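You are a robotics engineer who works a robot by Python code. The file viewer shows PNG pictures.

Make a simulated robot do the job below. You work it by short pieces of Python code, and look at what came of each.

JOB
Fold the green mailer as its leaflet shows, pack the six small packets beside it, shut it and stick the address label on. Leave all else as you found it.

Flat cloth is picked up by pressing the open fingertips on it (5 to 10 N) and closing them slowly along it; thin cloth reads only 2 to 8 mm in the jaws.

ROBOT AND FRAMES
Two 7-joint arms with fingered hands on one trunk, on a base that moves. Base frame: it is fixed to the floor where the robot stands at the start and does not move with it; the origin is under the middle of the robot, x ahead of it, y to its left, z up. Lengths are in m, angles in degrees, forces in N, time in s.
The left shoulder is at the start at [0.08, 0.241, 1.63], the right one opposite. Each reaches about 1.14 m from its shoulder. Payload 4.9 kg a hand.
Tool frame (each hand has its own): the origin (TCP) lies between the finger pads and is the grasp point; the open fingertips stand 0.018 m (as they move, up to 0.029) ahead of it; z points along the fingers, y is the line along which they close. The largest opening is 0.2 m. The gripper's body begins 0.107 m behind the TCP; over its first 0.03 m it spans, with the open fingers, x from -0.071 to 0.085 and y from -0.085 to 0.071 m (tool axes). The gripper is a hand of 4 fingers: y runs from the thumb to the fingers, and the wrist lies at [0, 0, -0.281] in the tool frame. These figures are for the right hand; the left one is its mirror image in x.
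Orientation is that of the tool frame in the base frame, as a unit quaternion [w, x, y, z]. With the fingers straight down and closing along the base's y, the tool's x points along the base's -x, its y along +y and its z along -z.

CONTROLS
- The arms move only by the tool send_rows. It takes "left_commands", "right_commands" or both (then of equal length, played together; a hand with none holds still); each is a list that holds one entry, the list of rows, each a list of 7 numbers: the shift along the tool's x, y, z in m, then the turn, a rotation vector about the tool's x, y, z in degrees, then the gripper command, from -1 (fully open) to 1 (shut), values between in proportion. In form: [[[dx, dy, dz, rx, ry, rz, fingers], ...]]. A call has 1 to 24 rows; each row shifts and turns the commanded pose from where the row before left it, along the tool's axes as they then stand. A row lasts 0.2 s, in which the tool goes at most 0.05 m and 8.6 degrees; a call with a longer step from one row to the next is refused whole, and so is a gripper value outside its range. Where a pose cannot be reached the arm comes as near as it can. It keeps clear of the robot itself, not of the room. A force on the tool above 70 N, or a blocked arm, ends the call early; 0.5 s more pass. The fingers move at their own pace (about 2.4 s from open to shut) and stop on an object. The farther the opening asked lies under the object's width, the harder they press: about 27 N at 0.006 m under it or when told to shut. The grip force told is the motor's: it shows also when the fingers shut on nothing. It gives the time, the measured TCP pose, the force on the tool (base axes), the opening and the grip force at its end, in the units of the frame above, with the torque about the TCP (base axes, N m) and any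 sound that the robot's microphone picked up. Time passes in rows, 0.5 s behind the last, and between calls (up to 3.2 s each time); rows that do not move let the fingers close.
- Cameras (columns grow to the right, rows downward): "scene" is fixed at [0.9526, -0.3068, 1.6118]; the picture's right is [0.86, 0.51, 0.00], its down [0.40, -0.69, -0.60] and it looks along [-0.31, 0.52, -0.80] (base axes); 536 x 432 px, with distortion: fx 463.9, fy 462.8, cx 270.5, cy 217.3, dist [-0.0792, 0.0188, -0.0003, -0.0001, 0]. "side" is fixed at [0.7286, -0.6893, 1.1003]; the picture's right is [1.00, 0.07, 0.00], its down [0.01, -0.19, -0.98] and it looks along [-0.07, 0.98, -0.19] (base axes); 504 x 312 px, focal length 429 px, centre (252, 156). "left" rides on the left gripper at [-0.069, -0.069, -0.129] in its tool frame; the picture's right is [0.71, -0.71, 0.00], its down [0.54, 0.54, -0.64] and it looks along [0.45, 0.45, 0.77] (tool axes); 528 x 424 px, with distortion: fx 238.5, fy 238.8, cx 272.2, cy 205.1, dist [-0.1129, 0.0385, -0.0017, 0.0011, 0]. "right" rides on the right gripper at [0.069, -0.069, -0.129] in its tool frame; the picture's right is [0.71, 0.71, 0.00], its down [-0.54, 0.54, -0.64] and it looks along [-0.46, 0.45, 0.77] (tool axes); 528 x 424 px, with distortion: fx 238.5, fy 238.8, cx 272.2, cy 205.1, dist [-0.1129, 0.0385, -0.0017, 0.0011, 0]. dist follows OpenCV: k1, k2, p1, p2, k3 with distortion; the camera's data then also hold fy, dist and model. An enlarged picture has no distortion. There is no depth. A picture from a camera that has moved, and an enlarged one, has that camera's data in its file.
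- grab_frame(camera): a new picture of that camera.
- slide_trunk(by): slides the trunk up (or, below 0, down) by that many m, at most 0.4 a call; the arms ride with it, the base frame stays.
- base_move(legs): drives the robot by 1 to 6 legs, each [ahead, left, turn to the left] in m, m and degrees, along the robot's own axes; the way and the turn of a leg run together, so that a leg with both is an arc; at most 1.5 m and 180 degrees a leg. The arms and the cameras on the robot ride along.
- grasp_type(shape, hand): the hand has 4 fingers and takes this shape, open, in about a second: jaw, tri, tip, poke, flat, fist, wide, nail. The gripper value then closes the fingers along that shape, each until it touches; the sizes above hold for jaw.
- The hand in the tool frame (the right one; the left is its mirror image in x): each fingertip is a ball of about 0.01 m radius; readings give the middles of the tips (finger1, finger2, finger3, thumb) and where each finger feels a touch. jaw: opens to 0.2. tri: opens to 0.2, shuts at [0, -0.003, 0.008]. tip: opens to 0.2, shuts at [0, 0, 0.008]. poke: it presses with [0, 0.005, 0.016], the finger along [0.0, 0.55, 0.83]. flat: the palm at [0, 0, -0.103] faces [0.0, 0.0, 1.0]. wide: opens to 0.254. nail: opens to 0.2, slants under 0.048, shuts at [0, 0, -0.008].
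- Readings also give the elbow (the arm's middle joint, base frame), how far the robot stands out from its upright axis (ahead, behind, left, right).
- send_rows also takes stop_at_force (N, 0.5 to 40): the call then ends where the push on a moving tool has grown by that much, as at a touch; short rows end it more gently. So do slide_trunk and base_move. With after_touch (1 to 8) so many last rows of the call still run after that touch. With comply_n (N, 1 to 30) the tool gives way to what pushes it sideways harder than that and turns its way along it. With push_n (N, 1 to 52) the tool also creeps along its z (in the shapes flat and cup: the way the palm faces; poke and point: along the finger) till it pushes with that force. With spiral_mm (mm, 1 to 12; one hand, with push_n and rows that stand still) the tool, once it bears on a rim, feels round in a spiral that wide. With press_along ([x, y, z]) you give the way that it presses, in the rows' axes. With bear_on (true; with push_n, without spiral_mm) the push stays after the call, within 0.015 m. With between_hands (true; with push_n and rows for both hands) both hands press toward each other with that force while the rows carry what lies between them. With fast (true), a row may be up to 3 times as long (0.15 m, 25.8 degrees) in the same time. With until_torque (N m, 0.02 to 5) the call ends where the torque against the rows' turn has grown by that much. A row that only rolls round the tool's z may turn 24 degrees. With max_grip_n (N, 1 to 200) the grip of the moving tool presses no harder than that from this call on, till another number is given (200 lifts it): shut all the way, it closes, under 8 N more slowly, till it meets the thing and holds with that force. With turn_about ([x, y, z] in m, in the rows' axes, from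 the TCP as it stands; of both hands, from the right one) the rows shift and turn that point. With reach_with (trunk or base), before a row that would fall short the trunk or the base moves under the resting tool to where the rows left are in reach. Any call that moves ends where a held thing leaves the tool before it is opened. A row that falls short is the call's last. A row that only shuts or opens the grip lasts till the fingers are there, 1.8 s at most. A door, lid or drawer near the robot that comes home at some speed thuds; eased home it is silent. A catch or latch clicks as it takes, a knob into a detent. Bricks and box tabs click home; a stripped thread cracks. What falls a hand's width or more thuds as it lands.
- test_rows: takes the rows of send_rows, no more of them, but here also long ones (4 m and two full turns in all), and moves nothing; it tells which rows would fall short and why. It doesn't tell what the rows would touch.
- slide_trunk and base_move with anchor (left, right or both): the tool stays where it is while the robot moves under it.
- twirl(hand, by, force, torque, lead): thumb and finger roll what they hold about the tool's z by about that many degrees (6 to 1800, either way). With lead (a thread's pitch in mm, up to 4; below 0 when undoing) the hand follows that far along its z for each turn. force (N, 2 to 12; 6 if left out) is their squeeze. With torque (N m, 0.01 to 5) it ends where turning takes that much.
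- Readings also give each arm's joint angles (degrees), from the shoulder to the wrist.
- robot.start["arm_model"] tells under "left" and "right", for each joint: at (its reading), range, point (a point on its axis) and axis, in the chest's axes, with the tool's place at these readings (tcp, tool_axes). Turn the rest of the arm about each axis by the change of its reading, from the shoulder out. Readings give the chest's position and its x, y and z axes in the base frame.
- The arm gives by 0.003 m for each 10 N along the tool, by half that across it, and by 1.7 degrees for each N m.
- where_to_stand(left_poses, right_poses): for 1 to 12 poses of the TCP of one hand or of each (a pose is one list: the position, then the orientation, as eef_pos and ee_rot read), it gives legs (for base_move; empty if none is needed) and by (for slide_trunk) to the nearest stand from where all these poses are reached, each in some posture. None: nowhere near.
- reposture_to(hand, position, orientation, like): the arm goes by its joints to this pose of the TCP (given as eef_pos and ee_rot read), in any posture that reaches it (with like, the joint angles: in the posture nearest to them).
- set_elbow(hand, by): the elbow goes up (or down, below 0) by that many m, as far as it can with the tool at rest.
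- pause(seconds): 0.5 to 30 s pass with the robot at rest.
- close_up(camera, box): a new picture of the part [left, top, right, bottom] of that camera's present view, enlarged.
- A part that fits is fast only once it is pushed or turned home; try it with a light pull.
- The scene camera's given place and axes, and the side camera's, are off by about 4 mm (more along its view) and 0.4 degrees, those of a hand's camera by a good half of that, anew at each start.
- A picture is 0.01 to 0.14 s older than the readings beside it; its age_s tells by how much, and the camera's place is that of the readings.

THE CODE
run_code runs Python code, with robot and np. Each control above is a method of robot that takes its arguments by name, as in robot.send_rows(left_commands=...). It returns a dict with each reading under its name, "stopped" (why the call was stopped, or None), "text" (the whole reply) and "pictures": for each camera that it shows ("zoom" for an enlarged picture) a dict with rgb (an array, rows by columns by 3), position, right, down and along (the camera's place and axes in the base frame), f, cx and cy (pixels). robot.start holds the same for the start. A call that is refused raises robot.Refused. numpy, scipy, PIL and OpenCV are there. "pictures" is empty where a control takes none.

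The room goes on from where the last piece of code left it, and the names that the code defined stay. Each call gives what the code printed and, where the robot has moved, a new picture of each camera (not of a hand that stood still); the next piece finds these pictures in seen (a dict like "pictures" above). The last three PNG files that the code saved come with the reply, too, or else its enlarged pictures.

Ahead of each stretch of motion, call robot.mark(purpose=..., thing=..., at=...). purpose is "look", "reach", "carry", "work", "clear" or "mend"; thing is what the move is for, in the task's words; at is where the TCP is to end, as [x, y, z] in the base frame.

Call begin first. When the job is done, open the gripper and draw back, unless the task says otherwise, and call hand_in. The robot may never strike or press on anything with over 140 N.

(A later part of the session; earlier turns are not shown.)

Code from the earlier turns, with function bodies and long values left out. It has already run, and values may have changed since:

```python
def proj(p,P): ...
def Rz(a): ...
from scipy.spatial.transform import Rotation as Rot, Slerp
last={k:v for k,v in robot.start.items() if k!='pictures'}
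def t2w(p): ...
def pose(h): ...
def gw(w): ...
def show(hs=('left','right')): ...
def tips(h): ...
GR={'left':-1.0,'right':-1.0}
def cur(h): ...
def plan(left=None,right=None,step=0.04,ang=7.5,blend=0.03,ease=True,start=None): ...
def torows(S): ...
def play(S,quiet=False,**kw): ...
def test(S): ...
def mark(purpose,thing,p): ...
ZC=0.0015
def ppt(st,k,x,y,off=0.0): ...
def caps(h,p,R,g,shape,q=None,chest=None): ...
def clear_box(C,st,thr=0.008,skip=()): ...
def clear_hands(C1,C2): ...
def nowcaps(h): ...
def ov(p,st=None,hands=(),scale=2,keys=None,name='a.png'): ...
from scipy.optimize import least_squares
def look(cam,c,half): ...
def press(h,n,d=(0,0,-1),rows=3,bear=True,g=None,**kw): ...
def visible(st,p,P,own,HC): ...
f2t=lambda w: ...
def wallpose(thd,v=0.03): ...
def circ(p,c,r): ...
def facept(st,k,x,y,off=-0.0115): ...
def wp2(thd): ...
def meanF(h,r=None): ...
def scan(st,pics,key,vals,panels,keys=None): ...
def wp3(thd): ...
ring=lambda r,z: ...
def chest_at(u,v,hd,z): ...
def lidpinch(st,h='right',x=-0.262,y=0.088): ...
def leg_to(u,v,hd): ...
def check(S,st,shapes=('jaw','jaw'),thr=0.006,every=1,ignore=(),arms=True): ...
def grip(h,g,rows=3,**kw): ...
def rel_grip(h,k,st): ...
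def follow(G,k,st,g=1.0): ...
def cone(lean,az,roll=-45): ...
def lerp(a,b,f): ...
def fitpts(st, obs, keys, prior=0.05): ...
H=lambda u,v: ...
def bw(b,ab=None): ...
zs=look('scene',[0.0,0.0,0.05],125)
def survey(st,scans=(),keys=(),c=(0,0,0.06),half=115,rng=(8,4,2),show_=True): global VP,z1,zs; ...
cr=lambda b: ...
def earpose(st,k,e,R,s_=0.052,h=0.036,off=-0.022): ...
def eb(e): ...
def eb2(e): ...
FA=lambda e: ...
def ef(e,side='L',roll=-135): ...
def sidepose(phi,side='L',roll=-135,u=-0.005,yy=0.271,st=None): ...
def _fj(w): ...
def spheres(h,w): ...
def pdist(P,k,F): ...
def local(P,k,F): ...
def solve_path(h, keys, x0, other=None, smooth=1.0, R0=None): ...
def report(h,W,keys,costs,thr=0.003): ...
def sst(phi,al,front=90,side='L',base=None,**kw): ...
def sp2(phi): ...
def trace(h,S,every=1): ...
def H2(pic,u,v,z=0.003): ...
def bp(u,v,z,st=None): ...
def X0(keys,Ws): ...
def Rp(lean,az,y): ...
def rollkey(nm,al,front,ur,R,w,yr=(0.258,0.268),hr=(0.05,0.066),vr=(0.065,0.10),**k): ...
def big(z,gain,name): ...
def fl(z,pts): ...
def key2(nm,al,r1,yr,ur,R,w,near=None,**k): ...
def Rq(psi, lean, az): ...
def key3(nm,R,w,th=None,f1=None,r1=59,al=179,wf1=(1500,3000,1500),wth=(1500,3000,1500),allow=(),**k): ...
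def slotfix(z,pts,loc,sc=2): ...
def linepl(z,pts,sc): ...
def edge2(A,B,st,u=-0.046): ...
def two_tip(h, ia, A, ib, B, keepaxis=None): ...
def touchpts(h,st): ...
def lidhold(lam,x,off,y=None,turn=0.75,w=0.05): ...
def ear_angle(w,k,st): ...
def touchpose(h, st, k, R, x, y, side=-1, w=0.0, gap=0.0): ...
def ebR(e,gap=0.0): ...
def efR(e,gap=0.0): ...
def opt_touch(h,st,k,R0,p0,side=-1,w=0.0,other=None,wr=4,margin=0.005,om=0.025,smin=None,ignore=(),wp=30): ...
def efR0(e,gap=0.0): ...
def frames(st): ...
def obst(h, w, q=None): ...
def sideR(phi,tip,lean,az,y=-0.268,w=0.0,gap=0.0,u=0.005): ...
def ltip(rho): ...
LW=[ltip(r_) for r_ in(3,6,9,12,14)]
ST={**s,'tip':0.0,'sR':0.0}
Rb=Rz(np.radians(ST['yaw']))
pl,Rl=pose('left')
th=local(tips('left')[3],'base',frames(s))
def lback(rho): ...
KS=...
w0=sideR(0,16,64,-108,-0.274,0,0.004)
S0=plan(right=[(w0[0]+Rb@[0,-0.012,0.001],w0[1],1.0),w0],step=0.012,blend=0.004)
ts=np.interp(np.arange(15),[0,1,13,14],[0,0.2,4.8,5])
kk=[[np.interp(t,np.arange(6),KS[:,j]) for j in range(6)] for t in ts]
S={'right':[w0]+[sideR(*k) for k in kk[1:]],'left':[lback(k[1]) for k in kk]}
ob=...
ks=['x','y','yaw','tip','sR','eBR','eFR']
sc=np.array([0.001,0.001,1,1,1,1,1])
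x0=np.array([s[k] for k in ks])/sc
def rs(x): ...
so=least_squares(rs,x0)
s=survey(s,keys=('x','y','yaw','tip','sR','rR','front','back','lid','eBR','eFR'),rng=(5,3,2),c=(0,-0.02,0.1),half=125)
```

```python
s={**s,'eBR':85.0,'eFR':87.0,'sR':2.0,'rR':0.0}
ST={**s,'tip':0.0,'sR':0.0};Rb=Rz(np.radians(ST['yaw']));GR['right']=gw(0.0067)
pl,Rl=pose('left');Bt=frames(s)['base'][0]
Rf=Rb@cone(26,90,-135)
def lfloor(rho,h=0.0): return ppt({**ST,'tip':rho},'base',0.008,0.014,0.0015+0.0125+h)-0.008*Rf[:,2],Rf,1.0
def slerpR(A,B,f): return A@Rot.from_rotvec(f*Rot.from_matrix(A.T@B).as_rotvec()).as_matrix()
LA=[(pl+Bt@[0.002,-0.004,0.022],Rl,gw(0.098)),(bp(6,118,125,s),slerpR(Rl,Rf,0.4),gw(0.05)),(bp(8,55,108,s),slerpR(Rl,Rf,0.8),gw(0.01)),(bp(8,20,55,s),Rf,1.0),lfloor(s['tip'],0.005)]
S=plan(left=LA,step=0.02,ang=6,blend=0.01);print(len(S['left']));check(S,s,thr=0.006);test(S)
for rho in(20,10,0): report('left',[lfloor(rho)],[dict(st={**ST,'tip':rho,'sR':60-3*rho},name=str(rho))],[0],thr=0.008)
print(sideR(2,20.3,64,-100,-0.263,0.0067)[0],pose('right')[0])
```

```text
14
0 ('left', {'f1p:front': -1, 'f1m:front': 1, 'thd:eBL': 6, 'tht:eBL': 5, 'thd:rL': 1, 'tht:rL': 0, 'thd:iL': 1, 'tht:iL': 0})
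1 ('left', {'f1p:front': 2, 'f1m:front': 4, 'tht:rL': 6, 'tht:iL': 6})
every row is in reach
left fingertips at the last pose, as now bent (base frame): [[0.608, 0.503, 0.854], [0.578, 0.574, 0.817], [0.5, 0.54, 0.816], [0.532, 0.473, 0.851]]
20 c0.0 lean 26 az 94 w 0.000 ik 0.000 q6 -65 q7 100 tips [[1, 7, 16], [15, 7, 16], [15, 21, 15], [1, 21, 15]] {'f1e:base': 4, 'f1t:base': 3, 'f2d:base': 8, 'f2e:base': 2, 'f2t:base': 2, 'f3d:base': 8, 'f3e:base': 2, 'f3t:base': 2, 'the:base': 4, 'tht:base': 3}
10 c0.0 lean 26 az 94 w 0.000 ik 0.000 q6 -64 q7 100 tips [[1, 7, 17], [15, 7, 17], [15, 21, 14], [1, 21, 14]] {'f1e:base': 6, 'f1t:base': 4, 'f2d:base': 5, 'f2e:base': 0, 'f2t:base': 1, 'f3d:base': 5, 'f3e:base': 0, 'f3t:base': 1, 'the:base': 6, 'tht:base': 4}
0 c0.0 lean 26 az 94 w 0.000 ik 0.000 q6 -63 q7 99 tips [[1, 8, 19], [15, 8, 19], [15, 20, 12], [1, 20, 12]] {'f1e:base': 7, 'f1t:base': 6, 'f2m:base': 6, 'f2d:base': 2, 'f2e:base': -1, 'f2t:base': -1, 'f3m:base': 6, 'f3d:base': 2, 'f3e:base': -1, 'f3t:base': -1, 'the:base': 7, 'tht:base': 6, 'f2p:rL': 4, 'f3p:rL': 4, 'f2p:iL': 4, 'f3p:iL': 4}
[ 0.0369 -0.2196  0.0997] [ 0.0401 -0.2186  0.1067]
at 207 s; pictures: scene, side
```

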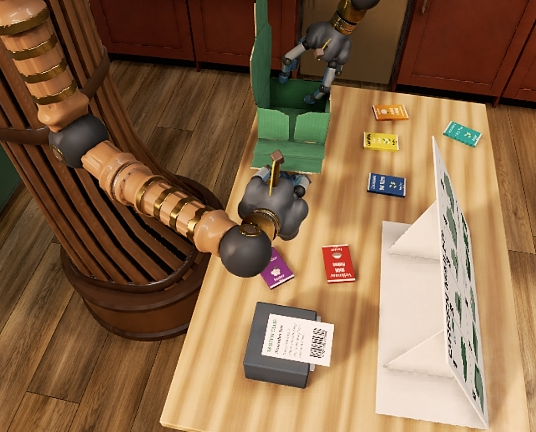

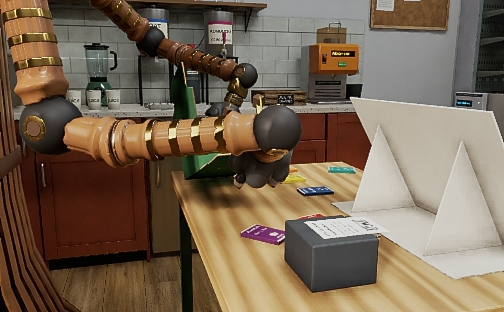

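```python
Rf=Rb@cone(24,90,-135)
def lfloor(rho,h=0.0): return ppt({**ST,'tip':rho},'base',0.008,0.011,0.0015+0.0125+h)-0.008*Rf[:,2],Rf,1.0
LA=[(pl+Bt@[0.0,-0.004,0.022],Rl,gw(0.098)),(bp(6,118,125,s),slerpR(Rl,Rf,0.4),gw(0.05)),(bp(8,55,108,s),slerpR(Rl,Rf,0.8),gw(0.01)),(bp(8,18,55,s),Rf,1.0),lfloor(s['tip'],0.004)]
S=plan(left=LA,step=0.017,ang=6,blend=0.01)
mark('mend','floor of the mailer',LA[-1][0]);r=play(S,max_grip_n=30);show()
s=survey(s,keys=('x','y','yaw','tip','sR','front','back','lid'),rng=(5,3,2),c=(0,-0.02,0.1),half=125)
print(local(tips('left'),'base',frames(s)));print(local(tips('right'),'iR',frames(s)))
```

```text
t 210.2 stopped: None | left joints allow a turn about the tool's z of: [330.0, -100.0]
left p [0.0229 0.0695 0.062 ] z [ 0.04 -0.4  -0.92] y [ 0.67  0.69 -0.27] F [-0.2  0.5 -0.3] w 0.0 gf 26.8 jaw
   q [63.9, 47.9, -112.9, 111.9, 54.1, -68.2, 103.6] elbow [-0.238  0.513  0.361]
right p [ 0.0405 -0.2175  0.1042] z [ 0.09  0.89 -0.44] y [ 0.67 -0.38 -0.63] F [-0.7  0.  -0.8] w 0.0075 gf 0.1 jaw
   q [47.1, 3.5, -20.2, 93.0, 65.7, -111.3, 41.1] elbow [-0.36  -0.281  0.224]
{'x': 17.5, 'y': 43.1, 'yaw': 3.6, 'tip': 19.5, 'sR': 2.8, 'front': 86.7, 'back': 85.2, 'lid': 1.5} n 984 med 0.68
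[[0.0139 0.0041 0.0194]
 [0.0144 0.0167 0.0194]
 [0.0012 0.0179 0.0189]
 [0.0021 0.004  0.0204]]
[[ 0.017  -0.2653 -0.0292]
 [ 0.0162 -0.2673 -0.0466]
 [-0.0027 -0.2637 -0.0459]
 [-0.0004 -0.2626 -0.0271]]
at 210 s; pictures: scene, left, side, a.png
```

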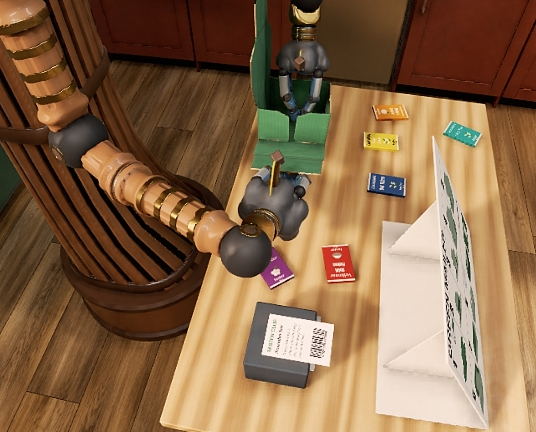

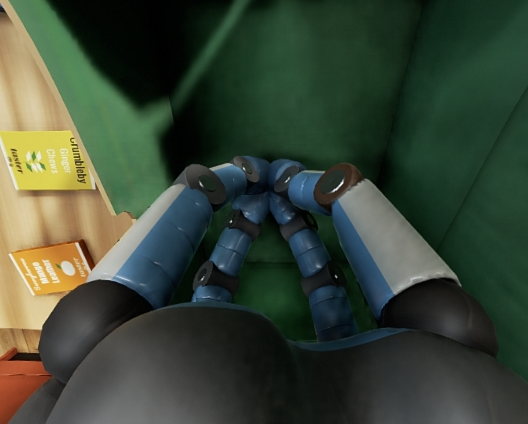

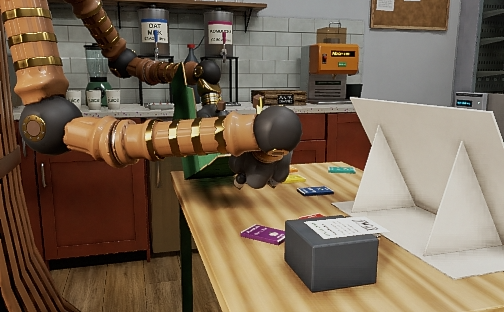

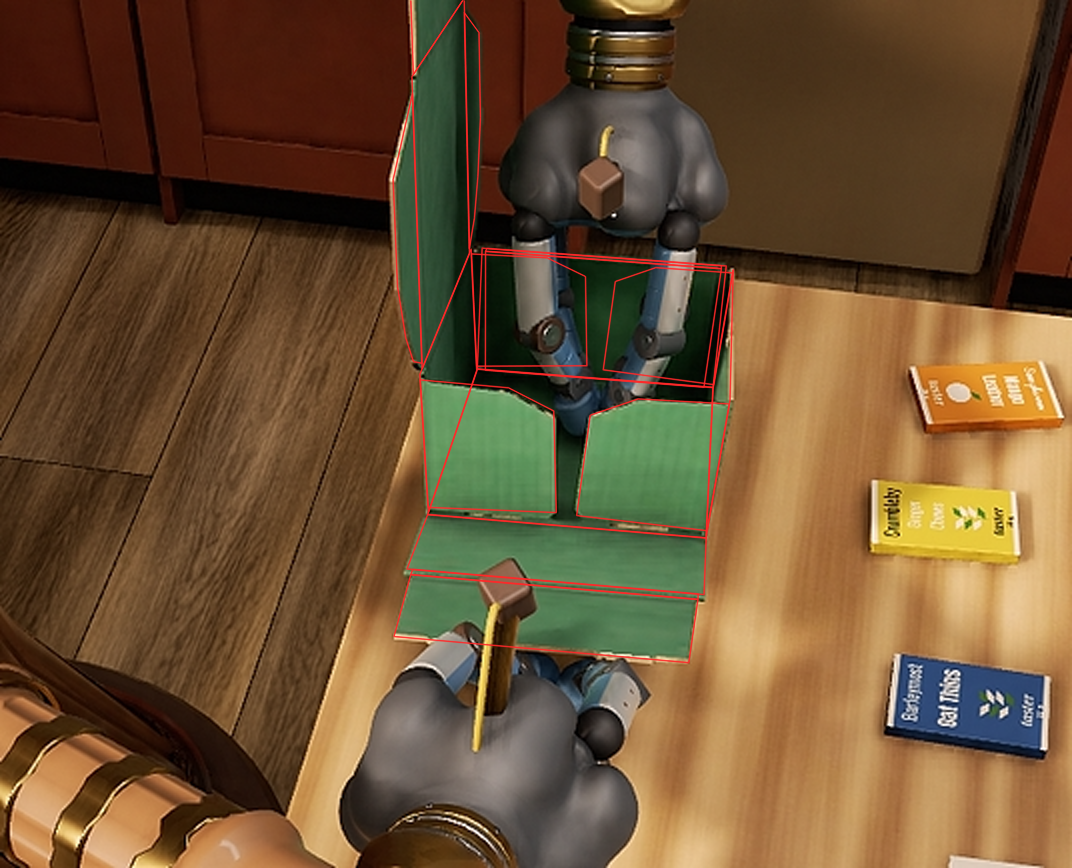

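```python
ST={**ST,'x':0.017,'y':0.042,'yaw':3.6};Rb=Rz(np.radians(ST['yaw']))
KS=np.array([(2.5,19.7,64,-100,-0.265,0.0075),(14,15,64,-99,-0.265,0.0075),(27,10,65,-98,-0.263,0.008),(43,5,66,-96,-0.258,0.012),(60,0,69,-94,-0.25,0.025)])
ts=np.interp(np.arange(13),[0,1,11,12],[0,0.2,3.8,4]);kk=[[np.interp(t,np.arange(5),KS[:,j]) for j in range(6)] for t in ts]
Wr=[sideR(*k) for k in kk];d0=pose('right')[0]-Wr[0][0];print(d0)
S={'right':[cur('right')]*2+[(w[0]+d0*(1-t/4),w[1],w[2]) for w,t in zip(Wr[1:],ts[1:])],'left':[cur('left'),lfloor(19.7,0.001)]+[lfloor(k[1],-0.003*min(1,t)) for k,t in zip(kk[1:],ts[1:])]}
print(robot.test_rows(**torows(S))['text'][:60])
mark('work','right side wall of the mailer',S['right'][-1][0]);r=play(S,stop_at_force=22);show()
s=survey({**ST,'sR':60.0,'eBR':88,'eFR':89},scans=[('sR',np.arange(30,75,1.0),['sR','iR'])],keys=('x','y','yaw','tip','sR','rR','front','back','lid'),rng=(6,3,2),c=(0,-0.02,0.08),half=125)
print(local(tips('right'),'iR',frames(s)))
```

```text
[0.0032 0.0036 0.0058]
every row is in reach
left fingertips at the last pose, as n
t 213.8 stopped: None | right_touch: [-, -, -, [0.0056, -0.0253, 0.0205]] | left joints allow a turn about the tool's z of: [330.0, -100.0] | right joints allow a turn about the tool's z of: [130.0, -210.0]
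left p [0.0232 0.0573 0.024 ] z [ 0.03 -0.41 -0.91] y [ 0.66  0.69 -0.29] F [-2.1  3.3 12.6] w 0.0 gf 27.0 jaw
   q [62.6, 45.1, -113.5, 106.4, 53.7, -65.5, 101.0] elbow [-0.239  0.494  0.339]
right p [ 0.0338 -0.1743  0.105 ] z [ 0.01  0.93 -0.36] y [ 0.71 -0.26 -0.66] F [-0.3  0.1  0.2] w 0.0268 gf 0.0 jaw
   q [44.0, 4.1, -21.8, 89.0, 70.2, -111.4, 39.3] elbow [-0.35  -0.279  0.226]
sR best 56.0 score 0.134 median 0.096
{'x': 16.5, 'y': 40.7, 'yaw': 2.8, 'tip': 0.1, 'sR': 55.1, 'rR': 3.7, 'front': 87.4, 'back': 84.6, 'lid': 2.1} n 801 med 0.74
[[ 0.0229 -0.2606 -0.0075]
 [ 0.0226 -0.2419 -0.0315]
 [-0.0084 -0.2403 -0.0302]
 [-0.0095 -0.2608 -0.0039]]
at 214 s; pictures: scene, right, left, side, a.png
```

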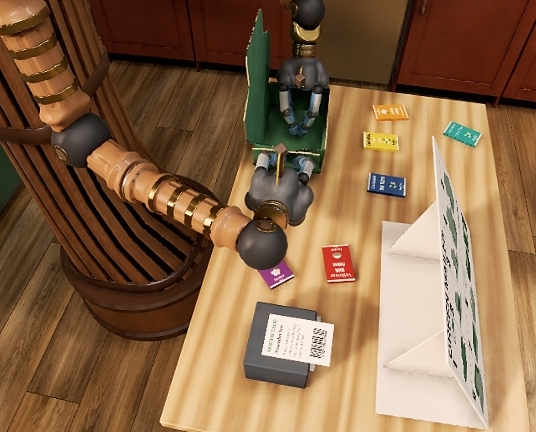

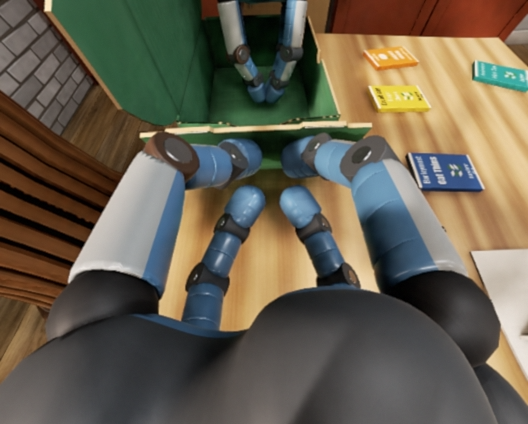

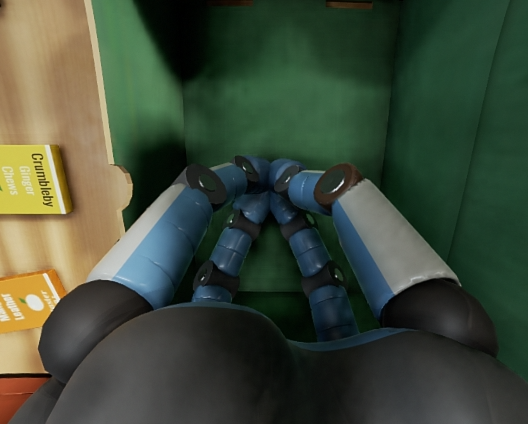

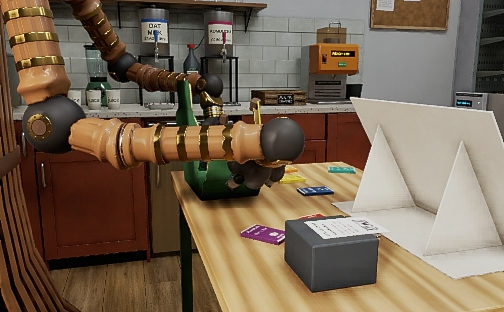

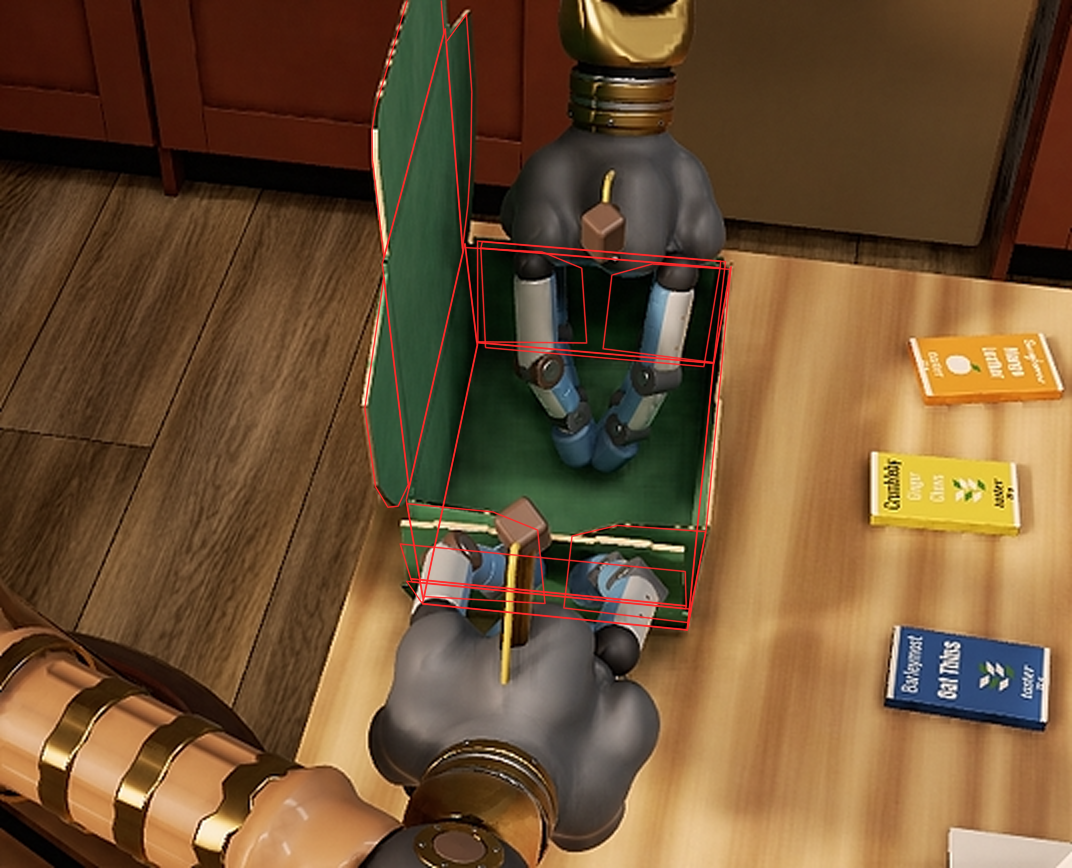

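```python
mark('work','hold the mailer by its floor',pose('left')[0]);r=press('left',26,rows=4,bear=True)
s=survey({**s,'sR':62.0,'rR':3.0,'tip':0.0},keys=('x','y','yaw','sR','rR','front','back','lid'),rng=(4,3,2),c=(0,-0.02,0.08),half=125)
ST={**s,'eBR':90.0,'eFR':90.0};Rb=Rz(np.radians(ST['yaw']))
def rkey(nm,phi,al,yy,lean,w,back=True,zr=(-0.19,-0.135),r1=None,**k):
    r1=min(0.75*al,85) if r1 is None else r1
    T=[('th','iR',-1,(-0.04,-0.012),(yy-0.001,yy+0.001),0.0),('f1','iR',-1,(0.018,0.05),(yy-0.001,yy+0.001),0.0)]
    if back:T+=[('f2','sR',-1,(0.0,0.06),zr,0.0),('f3','sR',-1,(-0.05,0.0),zr,0.0)]
    return dict(name=nm,st={**ST,'sR':phi,'rR':r1,'iR':al-r1},touch=T,w=w,allow=[('f2','eFR'),('f3','eBR')],R=Rb@cone(lean,-90,135),wr=2,**k)
KW=[rkey('78',77,2,-0.24,72,0.04,False),rkey('90',90,8,-0.237,72,0.052,False),rkey('25',90,28,-0.240,66,0.055),rkey('50',90,52,-0.245,50,0.06),rkey('75',90,76,-0.25,34,0.07),rkey('100',90,100,-0.255,20,0.078),
    rkey('125',90,125,-0.259,10,0.076),rkey('150',90,150,-0.262,3,0.056),rkey('168',90,168,-0.263,1,0.035)]
x0=[(bp(4,v,z),k['R'],gw(k['w'])) for k,(v,z) in zip(KW,[(-175,105),(-145,100),(-125,95),(-110,92),(-100,82),(-95,68),(-98,50),(-104,38),(-110,30)])]
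WW,cs=solve_path('right',KW,X0(KW,x0),smooth=0.5);report('right',WW,KW,cs,thr=0.004)
print([clear_hands(caps('right',*w,'jaw'),nowcaps('left')) for w in WW]);print([clear_box(nowcaps('left'),k['st'],0.012,skip=()) for k in KW[3:7]])
```

```text
t 214.8 stopped: None | left_mean force: [-3.47, 2.94, 22.93] | left_still pressing with: 26 | right_mean force: [0.44, -0.95, -0.12] | right_touch: [-, -, -, [0.0061, -0.024, 0.0206]] | left joints allow a turn about the tool's z of: [330.0, -100.0]
{'x': 16.3, 'y': 41.0, 'yaw': 2.7, 'sR': 56.9, 'rR': 9.7, 'front': 87.1, 'back': 84.4, 'lid': 2.4} n 847 med 0.74
78 c0.0 lean 72 az -87 w 0.040 ik 0.000 q6 -109 q7 39 tips [[-17, -156, 119], [26, -156, 119], [26, -169, 79], [-17, -169, 79]] {'f1d:iR': 2, 'f1e:iR': -1, 'f1t:iR': 0, 'thd:iR': 2, 'the:iR': -1, 'tht:iR': 0}
90 c0.1 lean 69 az -87 w 0.051 ik 0.000 q6 -106 q7 41 tips [[-22, -124, 122], [28, -124, 122], [28, -142, 75], [-22, -142, 75]] {'f1e:iR': 0, 'f1t:iR': 0, 'the:iR': 0, 'tht:iR': 0}
25 c0.1 lean 68 az -87 w 0.059 ik 0.000 q6 -105 q7 43 tips [[-27, -108, 125], [29, -108, 125], [29, -130, 74], [-27, -130, 74]] {'f2t:eFR': 3, 'f3t:eBR': 3, 'f2e:sR': 1, 'f2t:sR': 0, 'f3e:sR': 1, 'f3t:sR': 0, 'f2e:rR': 3, 'f2t:rR': 2, 'f3e:rR': 3, 'f3t:rR': 2, 'f1e:iR': 1, 'f1t:iR': 0, 'the:iR': 1, 'tht:iR': 0}
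50 c0.2 lean 50 az -87 w 0.069 ik 0.000 q6 -105 q7 50 tips [[-31, -89, 120], [32, -89, 120], [32, -129, 71], [-31, -129, 71]] {'f2t:eFR': 3, 'f3t:eBR': 3, 'f2e:sR': 1, 'f2t:sR': 0, 'f3e:sR': 1, 'f3t:sR': 0, 'f2e:rR': 4, 'f2t:rR': 3, 'f3e:rR': 4, 'f3t:rR': 3, 'f1e:iR': 1, 'f1t:iR': 0, 'the:iR': 1, 'tht:iR': 0}
75 c0.2 lean 35 az -87 w 0.080 ik 0.000 q6 -106 q7 56 tips [[-35, -71, 106], [36, -71, 106], [36, -129, 66], [-35, -129, 66]] {'f2t:eFR': 3, 'f3t:eBR': 3, 'f2e:sR': 1, 'f2t:sR': 0, 'f3e:sR': 1, 'f3t:sR': 0, 'f1e:iR': 1, 'f1t:iR': 0, 'the:iR': 1, 'tht:iR': 0}
100 c0.2 lean 22 az -87 w 0.086 ik 0.000 q6 -107 q7 61 tips [[-36, -60, 85], [39, -60, 85], [39, -129, 57], [-36, -129, 57]] {'f2e:eFR': 4, 'f2t:eFR': 3, 'f3e:eBR': 4, 'f3t:eBR': 3, 'f2e:sR': 1, 'f2t:sR': 0, 'f3e:sR': 1, 'f3t:sR': 0, 'f1e:iR': 1, 'f1t:iR': 0, 'the:iR': 1, 'tht:iR': 0}
125 c0.1 lean 12 az -87 w 0.080 ik 0.000 q6 -107 q7 65 tips [[-34, -60, 60], [37, -60, 60], [37, -129, 44], [-34, -129, 44]] {'f2e:eFR': 3, 'f2t:eFR': 3, 'f3e:eBR': 3, 'f3t:eBR': 3, 'f2e:sR': 0, 'f2t:sR': 0, 'f3e:sR': 0, 'f3t:sR': 0, 'f1e:iR': 1, 'f1t:iR': 0, 'the:iR': 1, 'tht:iR': 0}
150 c0.1 lean 5 az -87 w 0.061 ik 0.000 q6 -107 q7 66 tips [[-27, -73, 37], [30, -73, 37], [30, -129, 32], [-27, -129, 32]] {'f2e:eFR': 3, 'f2t:eFR': 3, 'f3e:eBR': 3, 'f3t:eBR': 3, 'f2e:sR': 0, 'f2t:sR': 0, 'f3e:sR': 0, 'f3t:sR': 0, 'f1e:iR': 1, 'f1t:iR': 0, 'the:iR': 1, 'tht:iR': 0}
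168 c0.1 lean 1 az -87 w 0.039 ik 0.000 q6 -108 q7 67 tips [[-20, -88, 27], [22, -88, 27], [22, -129, 26], [-20, -129, 26]] {'f2e:eFR': 3, 'f2t:eFR': 3, 'f3e:eBR': 3, 'f3t:eBR': 3, 'f2e:sR': 0, 'f2t:sR': 0, 'f3e:sR': 0, 'f3t:sR': 0, 'f1e:iR': 1, 'f1t:iR': 0, 'the:iR': 1, 'tht:iR': 0}
[(124, 'f1d/cam'), (96, 'f1d/cam'), (81, 'f1d/cam'), (65, 'f1m/cam'), (52, 'thd/thp'), (27, 'cam/cam'), (-10, 'cam/cam'), (-27, 'cam/cam'), (-23, 'cam/cam')]
[{'f1d:base': 8, 'f1t:base': 7, 'f2m:base': 9, 'f2d:base': 1, 'f2t:base': 2, 'f3m:base': 9, 'f3d:base': 1, 'f3t:base': 2, 'thd:base': 8, 'tht:base': 7, 'f2p:rL': 8, 'f3p:rL': 9, 'f2p:iL': 8, 'f3p:iL': 9, 'f1d:table': 9, 'f1t:table': 9, 'f2d:table': 4, 'f2t:table': 4, 'f3d:table': 4, 'f3t:table': 4, 'thd:table': 9, 'tht:table': 9}, {'f1d:base': 8, 'f1t:base': 7, 'f2m:base': 9, 'f2d:base': 1, 'f2t:base': 2, 'f3m:base': 9, 'f3d:base': 1, 'f3t:base': 2, 'thd:base': 8, 'tht:base': 7, 'f2p:rL': 8, 'f3p:rL': 9, 'f2p:iL': 8, 'f3p:iL': 9, 'f1d:table': 9, 'f1t:table': 9, 'f2d:table': 4, 'f2t:table': 4, 'f3d:table': 4, 'f3t:table': 4, 'thd:table': 9, 'tht:table': 9}, {'f1d:base': 8, 'f1t:base': 7, 'f2m:base': 9, 'f2d:base': 1, 'f2t:base': 2, 'f3m:base': 9, 'f3d:base': 1, 'f3t:base': 2, 'thd:base': 8, 'tht:base': 7, 'f2p:rL': 8, 'f3p:rL': 9, 'f2p:iL': 8, 'f3p:iL': 9, 'f1d:table': 9, 'f1t:table': 9, 'f2d:table': 4, 'f2t:table': 4, 'f3d:table': 4, 'f3t:table': 4, 'thd:table': 9, 'tht:table': 9}, {'f1d:base': 8, 'f1t:base': 7, 'f2m:base': 9, 'f2d:base': 1, 'f2t:base': 2, 'f3m:base': 9, 'f3d:base': 1, 'f3t:base': 2, 'thd:base': 8, 'tht:base': 7, 'f2p:rL': 8, 'f3p:rL': 9, 'f2p:iL': 8, 'f3p:iL': 9, 'f1d:table': 9, 'f1t:table': 9, 'f2d:table': 4, 'f2t:table': 4, 'f3d:table': 4, 'f3t:table': 4, 'thd:table': 9, 'tht:table': 9}]
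at 215 s; pictures: scene, side, a.png
```

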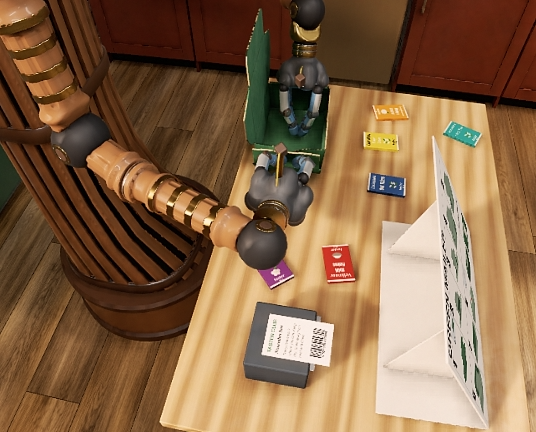

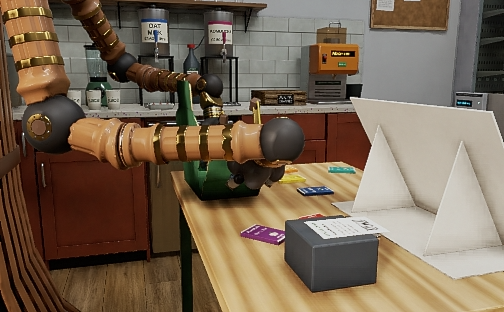

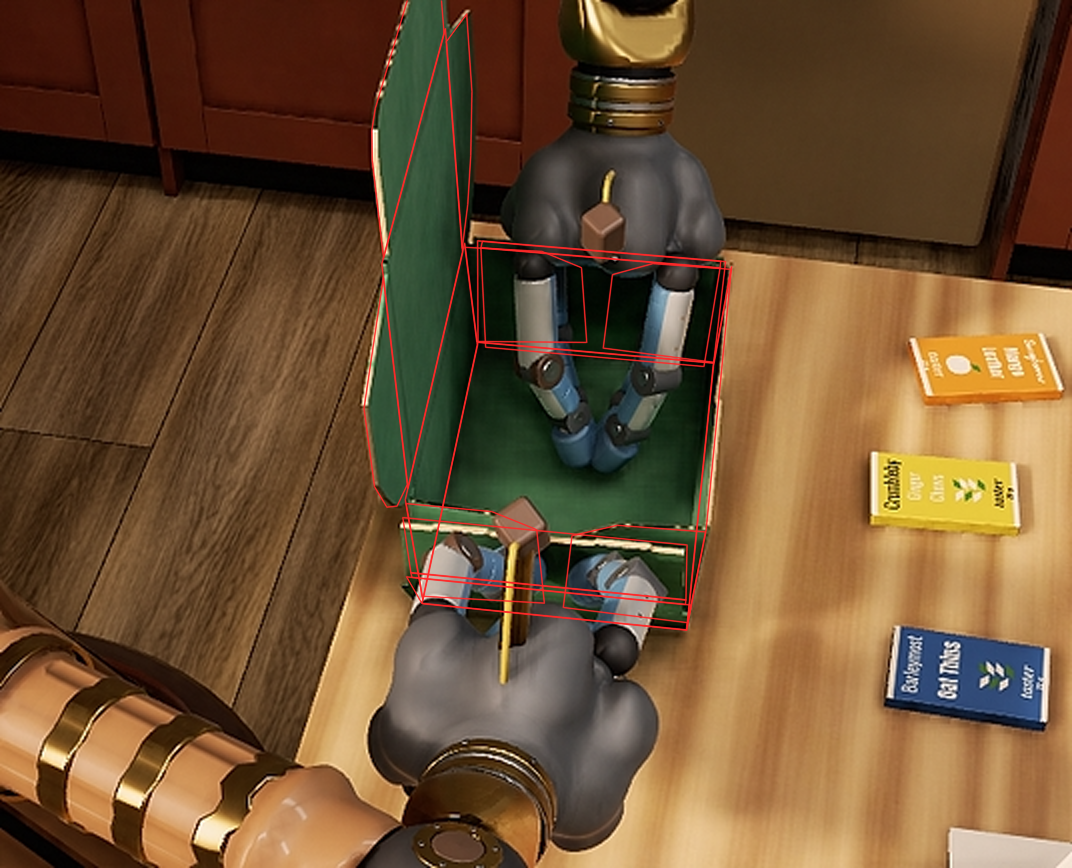

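```python
S=plan(right=WW[:6],step=0.008,ang=4.5,blend=0.003);print(len(S['right']));test(S)
mark('work','right inner wall of the mailer',WW[5][0]);r=play(S,max_grip_n=30);show();touchpts('right',ST);print(last['right_fingertips'])
s=survey({**ST,'sR':90.0,'rR':70.0,'iR':30.0},keys=('x','y','yaw','sR','rR','iR','front','back','lid'),rng=(5,3,2),c=(0,-0.05,0.08),half=100)
zb=look('side',bp(0,-118,80),45);big(zb,1.6,'b.png')
```

```text
24
every row is in reach
right fingertips at the last pose, as now bent (base frame): [[0.604, 0.425, 0.857], [0.615, 0.398, 0.845], [0.586, 0.386, 0.846], [0.574, 0.413, 0.857]]
t 219.7 stopped: None | left_still pressing with: 26 | right_touch: [[0.0523, 0.0055, 0.0186], -, -, -] | right joints allow a turn about the tool's z of: [110.0, -230.0]
left p [0.0247 0.0581 0.0245] z [ 0.03 -0.41 -0.91] y [ 0.66  0.69 -0.29] F [-2.5  2.9 24.6] w 0.0 gf 26.9 jaw
   q [62.6, 45.0, -113.4, 106.2, 53.8, -65.3, 100.6] elbow [-0.243  0.493  0.341]
right p [ 0.0232 -0.0565  0.0795] z [-0.02  0.37 -0.93] y [ 0.74 -0.62 -0.26] F [-0.1 -0.3  0.8] w 0.086 gf 0.0 jaw
   q [25.1, 1.4, -36.1, 110.9, 23.4, -107.3, 61.2] elbow [-0.365 -0.237  0.225]
  f1 touch [ 43.  -60.1  74.4] from centre [  3.4   0.1 -11.4]
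[[0.0528, 0.0002, 0.008], [0.0002, 0.0521, 0.0074], [-0.0522, 0.0, 0.008], [0.0006, -0.0532, 0.0079]]
{'x': 16.8, 'y': 39.9, 'yaw': 2.6, 'sR': 93.9, 'rR': 11.6, 'iR': 89.0, 'front': 87.2, 'back': 85.9, 'lid': 0.4} n 760 med 0.62
at 220 s; pictures: scene, right, side, a.png, b.png
```

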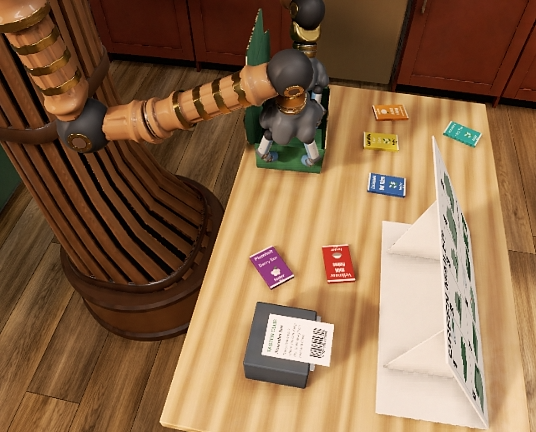

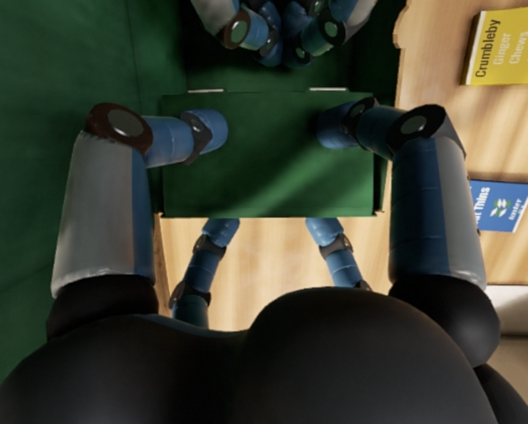

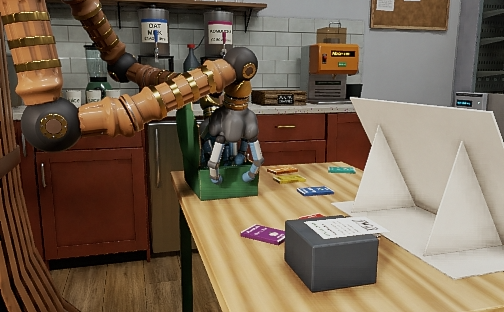

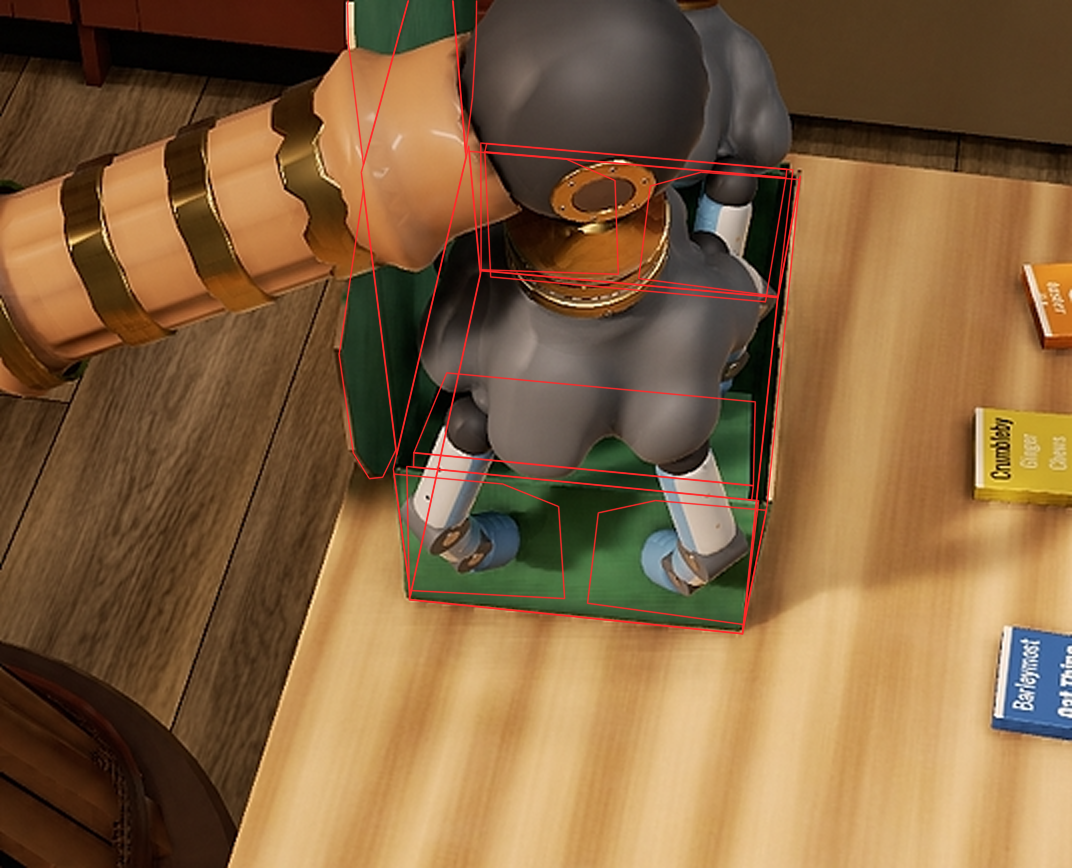

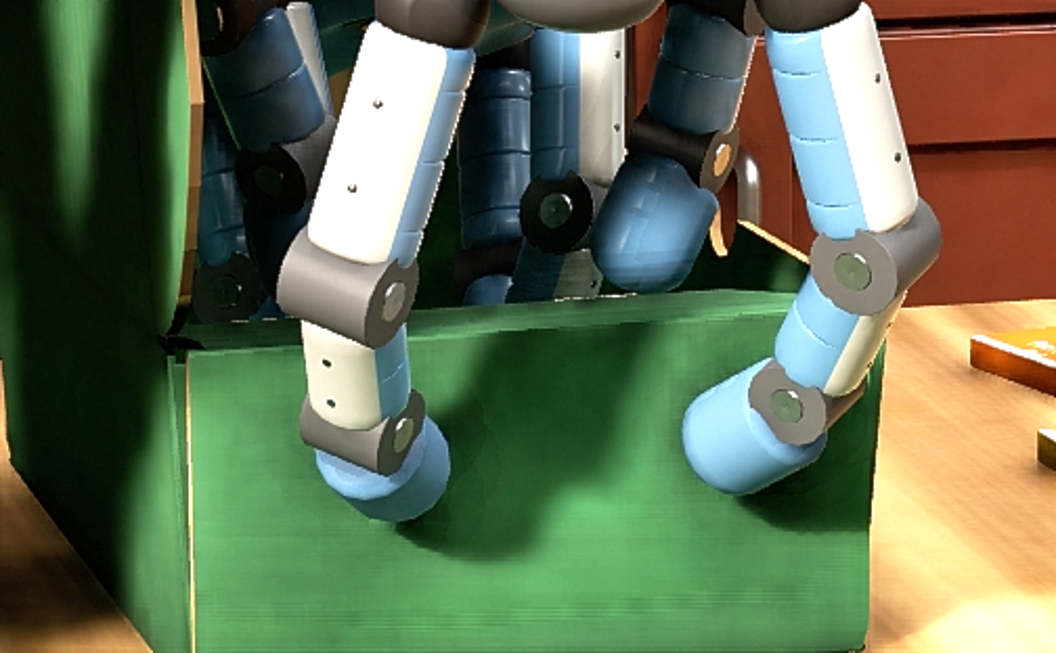

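```python
zb=look('side',bp(-65,-118,78),16);big(zb,1.6,'a.png')
zc=look('scene',bp(-60,-118,78),22);big(zc,1.6,'b.png')
for r1 in(20,50,80):
    st={**s,'sR':91.0,'rR':r1,'iR':102-r1};print(r1,[ (proj(zb,t2w(ppt(st,k,x,y,o)))*1056/504).round().tolist() for k,x,y,o in(('sR',-0.077,-0.197,-0.0015),('rR',-0.074,-0.204,-0.0015),('iR',-0.071,-0.281,-0.0015))])
zd=look('right',bp(65,-112,82),45);big(zd,2.2,'c.png')
```

```text
20 [[399.0, 326.0], [428.0, 226.0], [276.0, 229.0]]
50 [[399.0, 326.0], [420.0, 237.0], [270.0, 247.0]]
80 [[399.0, 326.0], [415.0, 269.0], [267.0, 283.0]]
at 220 s; pictures: a.png, b.png, c.png
```

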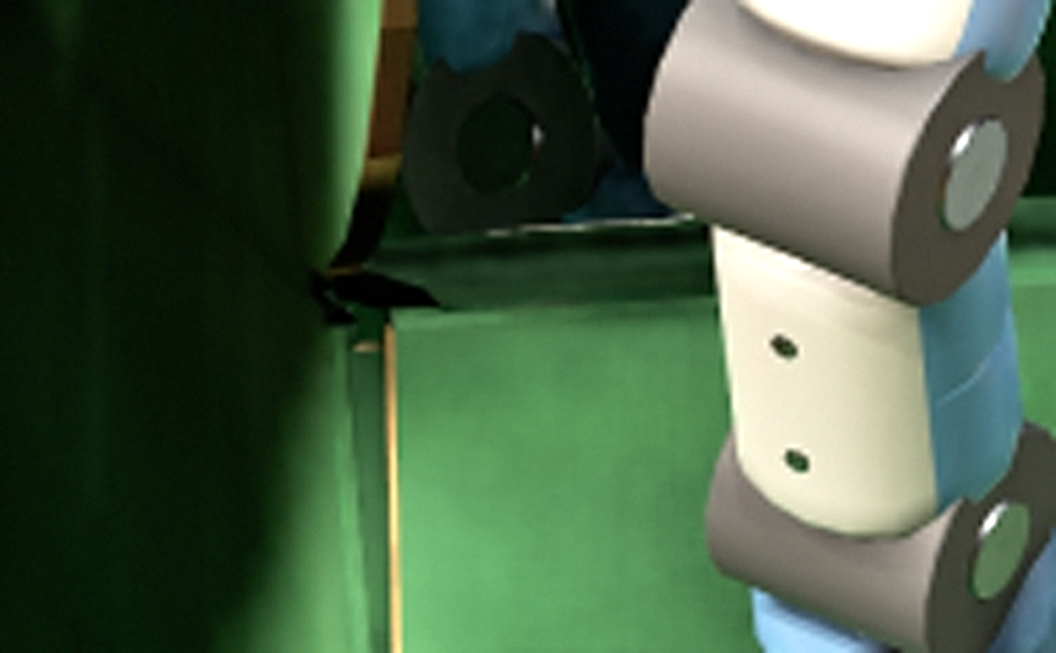

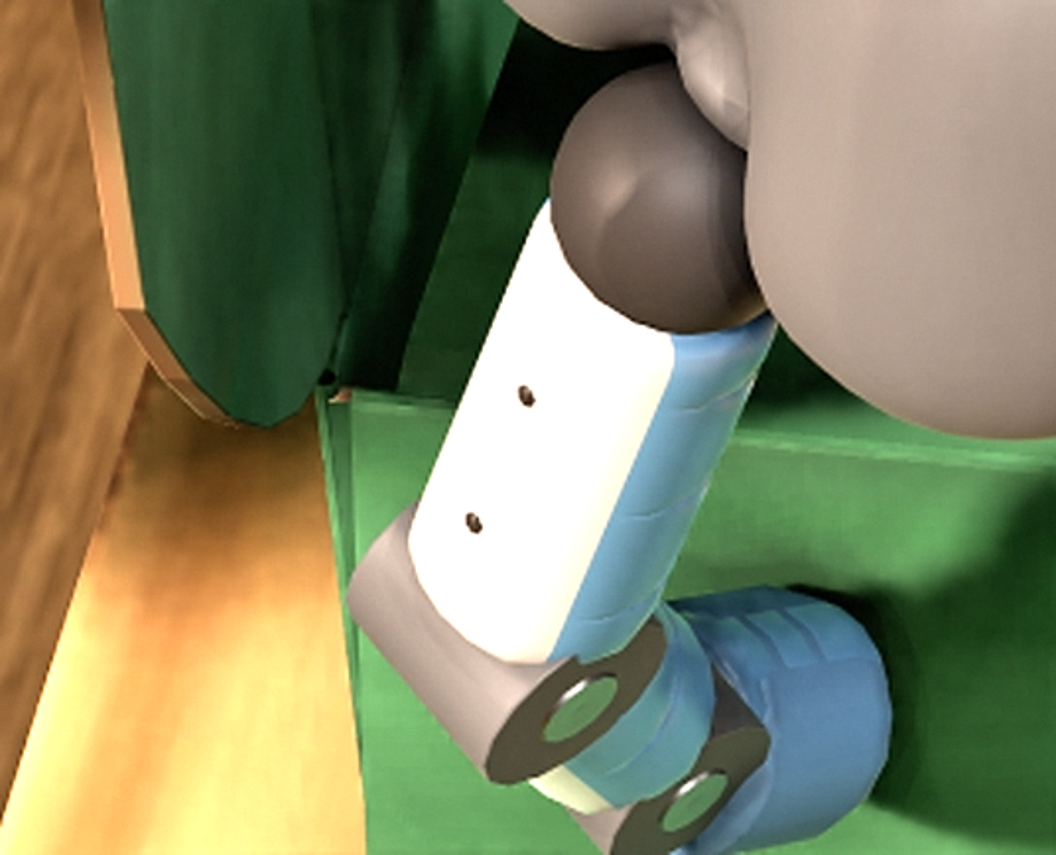

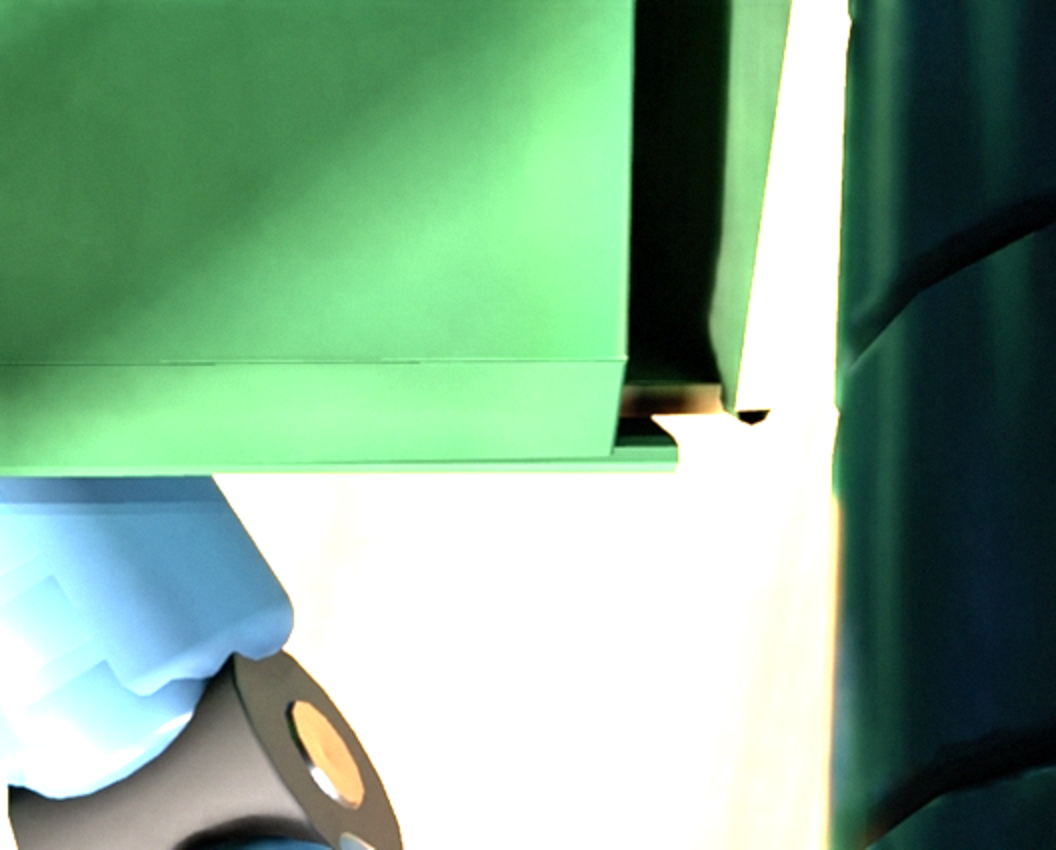

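```python
ST={**s,'sR':90.0,'rR':98.0,'iR':5.0,'y':0.0398};Rb=Rz(np.radians(ST['yaw']))
KW2=[rkey('122',90,122,-0.257,12,0.078,r1=100),rkey('143',90,143,-0.257,6,0.062,r1=100),rkey('160',90,160,-0.258,3,0.045,r1=98)]
WW2,cs=solve_path('right',KW2,X0(KW2,WW[6:9]),smooth=0.5);report('right',WW2,KW2,cs,thr=0.001)
pl,Rl=pose('left')
LO=[(pl+[0,0.004,0.03],Rl,1.0),(bp(20,75,125),Rb@cone(22,85,-135),0.9),(bp(95,125,150),Rb@cone(10,80,-140),0.5)]
SL=plan(left=LO,step=0.028,ang=6,blend=0.02);SR=plan(right=WW2,step=0.007,ang=3,blend=0.003);print(len(SL['left']),len(SR['right']))
def both(SL,SR,dl=0,dr=0):
    a=[SL['left'][0]]*dl+SL['left'];b=[SR['right'][0]]*dr+SR['right'];n=max(len(a),len(b));return {'left':a+[a[-1]]*(n-len(a)),'right':b+[b[-1]]*(n-len(b))}
S=both(SL,SR,dr=1);print([clear_hands(caps('left',*a,'jaw'),caps('right',*b,'jaw'))[0] for a,b in zip(S['left'],S['right'])]);check(SL,ST,thr=0.004,ignore=('table','base'));test(S)
```

```text
122 c0.0 lean 12 az -87 w 0.079 ik 0.000 q6 -107 q7 65 tips [[-25, -61, 61], [45, -61, 61], [45, -129, 47], [-25, -129, 47]] {'f2e:sR': 0, 'f2t:sR': 0, 'f3e:sR': 0, 'f3t:sR': 0, 'f1t:iR': 0, 'tht:iR': 0}
143 c0.0 lean 7 az -87 w 0.064 ik 0.000 q6 -107 q7 67 tips [[-19, -71, 45], [40, -71, 45], [40, -129, 38], [-19, -129, 38]] {'f2e:sR': 0, 'f2t:sR': 0, 'f3e:sR': 0, 'f3t:sR': 0, 'f1t:iR': 0, 'tht:iR': 0}
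160 c0.0 lean 3 az -87 w 0.047 ik 0.000 q6 -107 q7 67 tips [[-13, -82, 34], [35, -82, 34], [35, -129, 31], [-13, -129, 31]] {'f2e:sR': 0, 'f2t:sR': 0, 'f3e:sR': 0, 'f3t:sR': 0, 'f1e:iR': 1, 'f1t:iR': 0, 'the:iR': 1, 'tht:iR': 0}
10 9
[28, 18, 6, 12, 32, 56, 57, 59, 68, 75]
2 (11, 'cam/cam')
every row is in reach
left fingertips at the last pose, as now bent (base frame): [[0.609, 0.635, 0.912], [0.605, 0.648, 0.911], [0.592, 0.644, 0.911], [0.596, 0.632, 0.913]]
right fingertips at the last pose, as now bent (base frame): [[0.628, 0.446, 0.814], [0.656, 0.377, 0.81], [0.587, 0.35, 0.81], [0.559, 0.418, 0.814]]
at 220 s; pictures: scene, side
```

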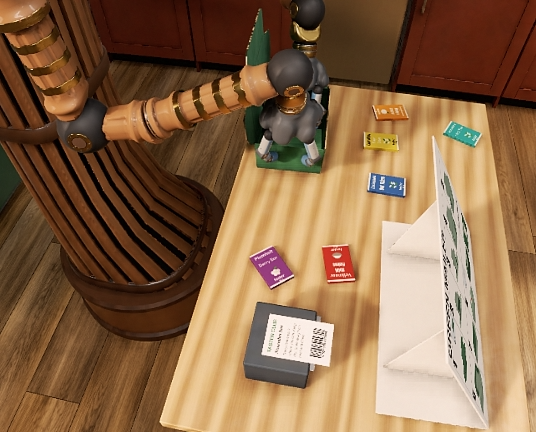

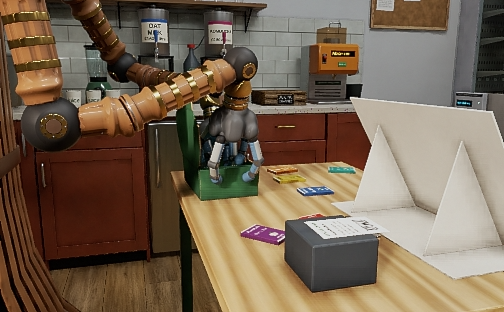

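```python
LO=[(pl+Rb@[0.003,0.008,0.018],Rl,1.0),(pl+Rb@[0.01,0.032,0.044],Rl,1.0),(pl+Rb@[0.02,0.07,0.085],Rb@cone(22,88,-137),1.0),(bp(80,125,145),Rb@cone(12,80,-140),0.7)]
SL=plan(left=LO,step=0.022,ang=6,blend=0.004);S=both(SL,SR,dr=4)
print([clear_hands(caps('left',*a,'jaw'),caps('right',*b,'jaw'))[0] for a,b in zip(S['left'],S['right'])]);check(SL,ST,thr=0.005,ignore=('table','base'));test(S)
```

```text
[28, 23, 22, 30, 42, 52, 62, 69, 79, 81, 79, 77, 76]
2 ('left', {'f2p:rL': 5, 'f2p:iL': 5})
3 ('left', {'f2p:rL': 0, 'f2m:rL': 2, 'f3p:rL': 1, 'f3m:rL': 3, 'f2p:iL': 0, 'f2m:iL': 2, 'f3p:iL': 1, 'f3m:iL': 3})
4 ('left', {'f2m:rL': 4, 'f3m:rL': 5, 'f2m:iL': 4, 'f3m:iL': 5})
every row is in reach
left fingertips at the last pose, as now bent (base frame): [[0.595, 0.629, 0.908], [0.591, 0.642, 0.906], [0.579, 0.638, 0.906], [0.582, 0.626, 0.908]]
right fingertips at the last pose, as now bent (base frame): [[0.628, 0.446, 0.814], [0.656, 0.377, 0.81], [0.587, 0.35, 0.81], [0.559, 0.418, 0.814]]
at 220 s; pictures: scene, side
```

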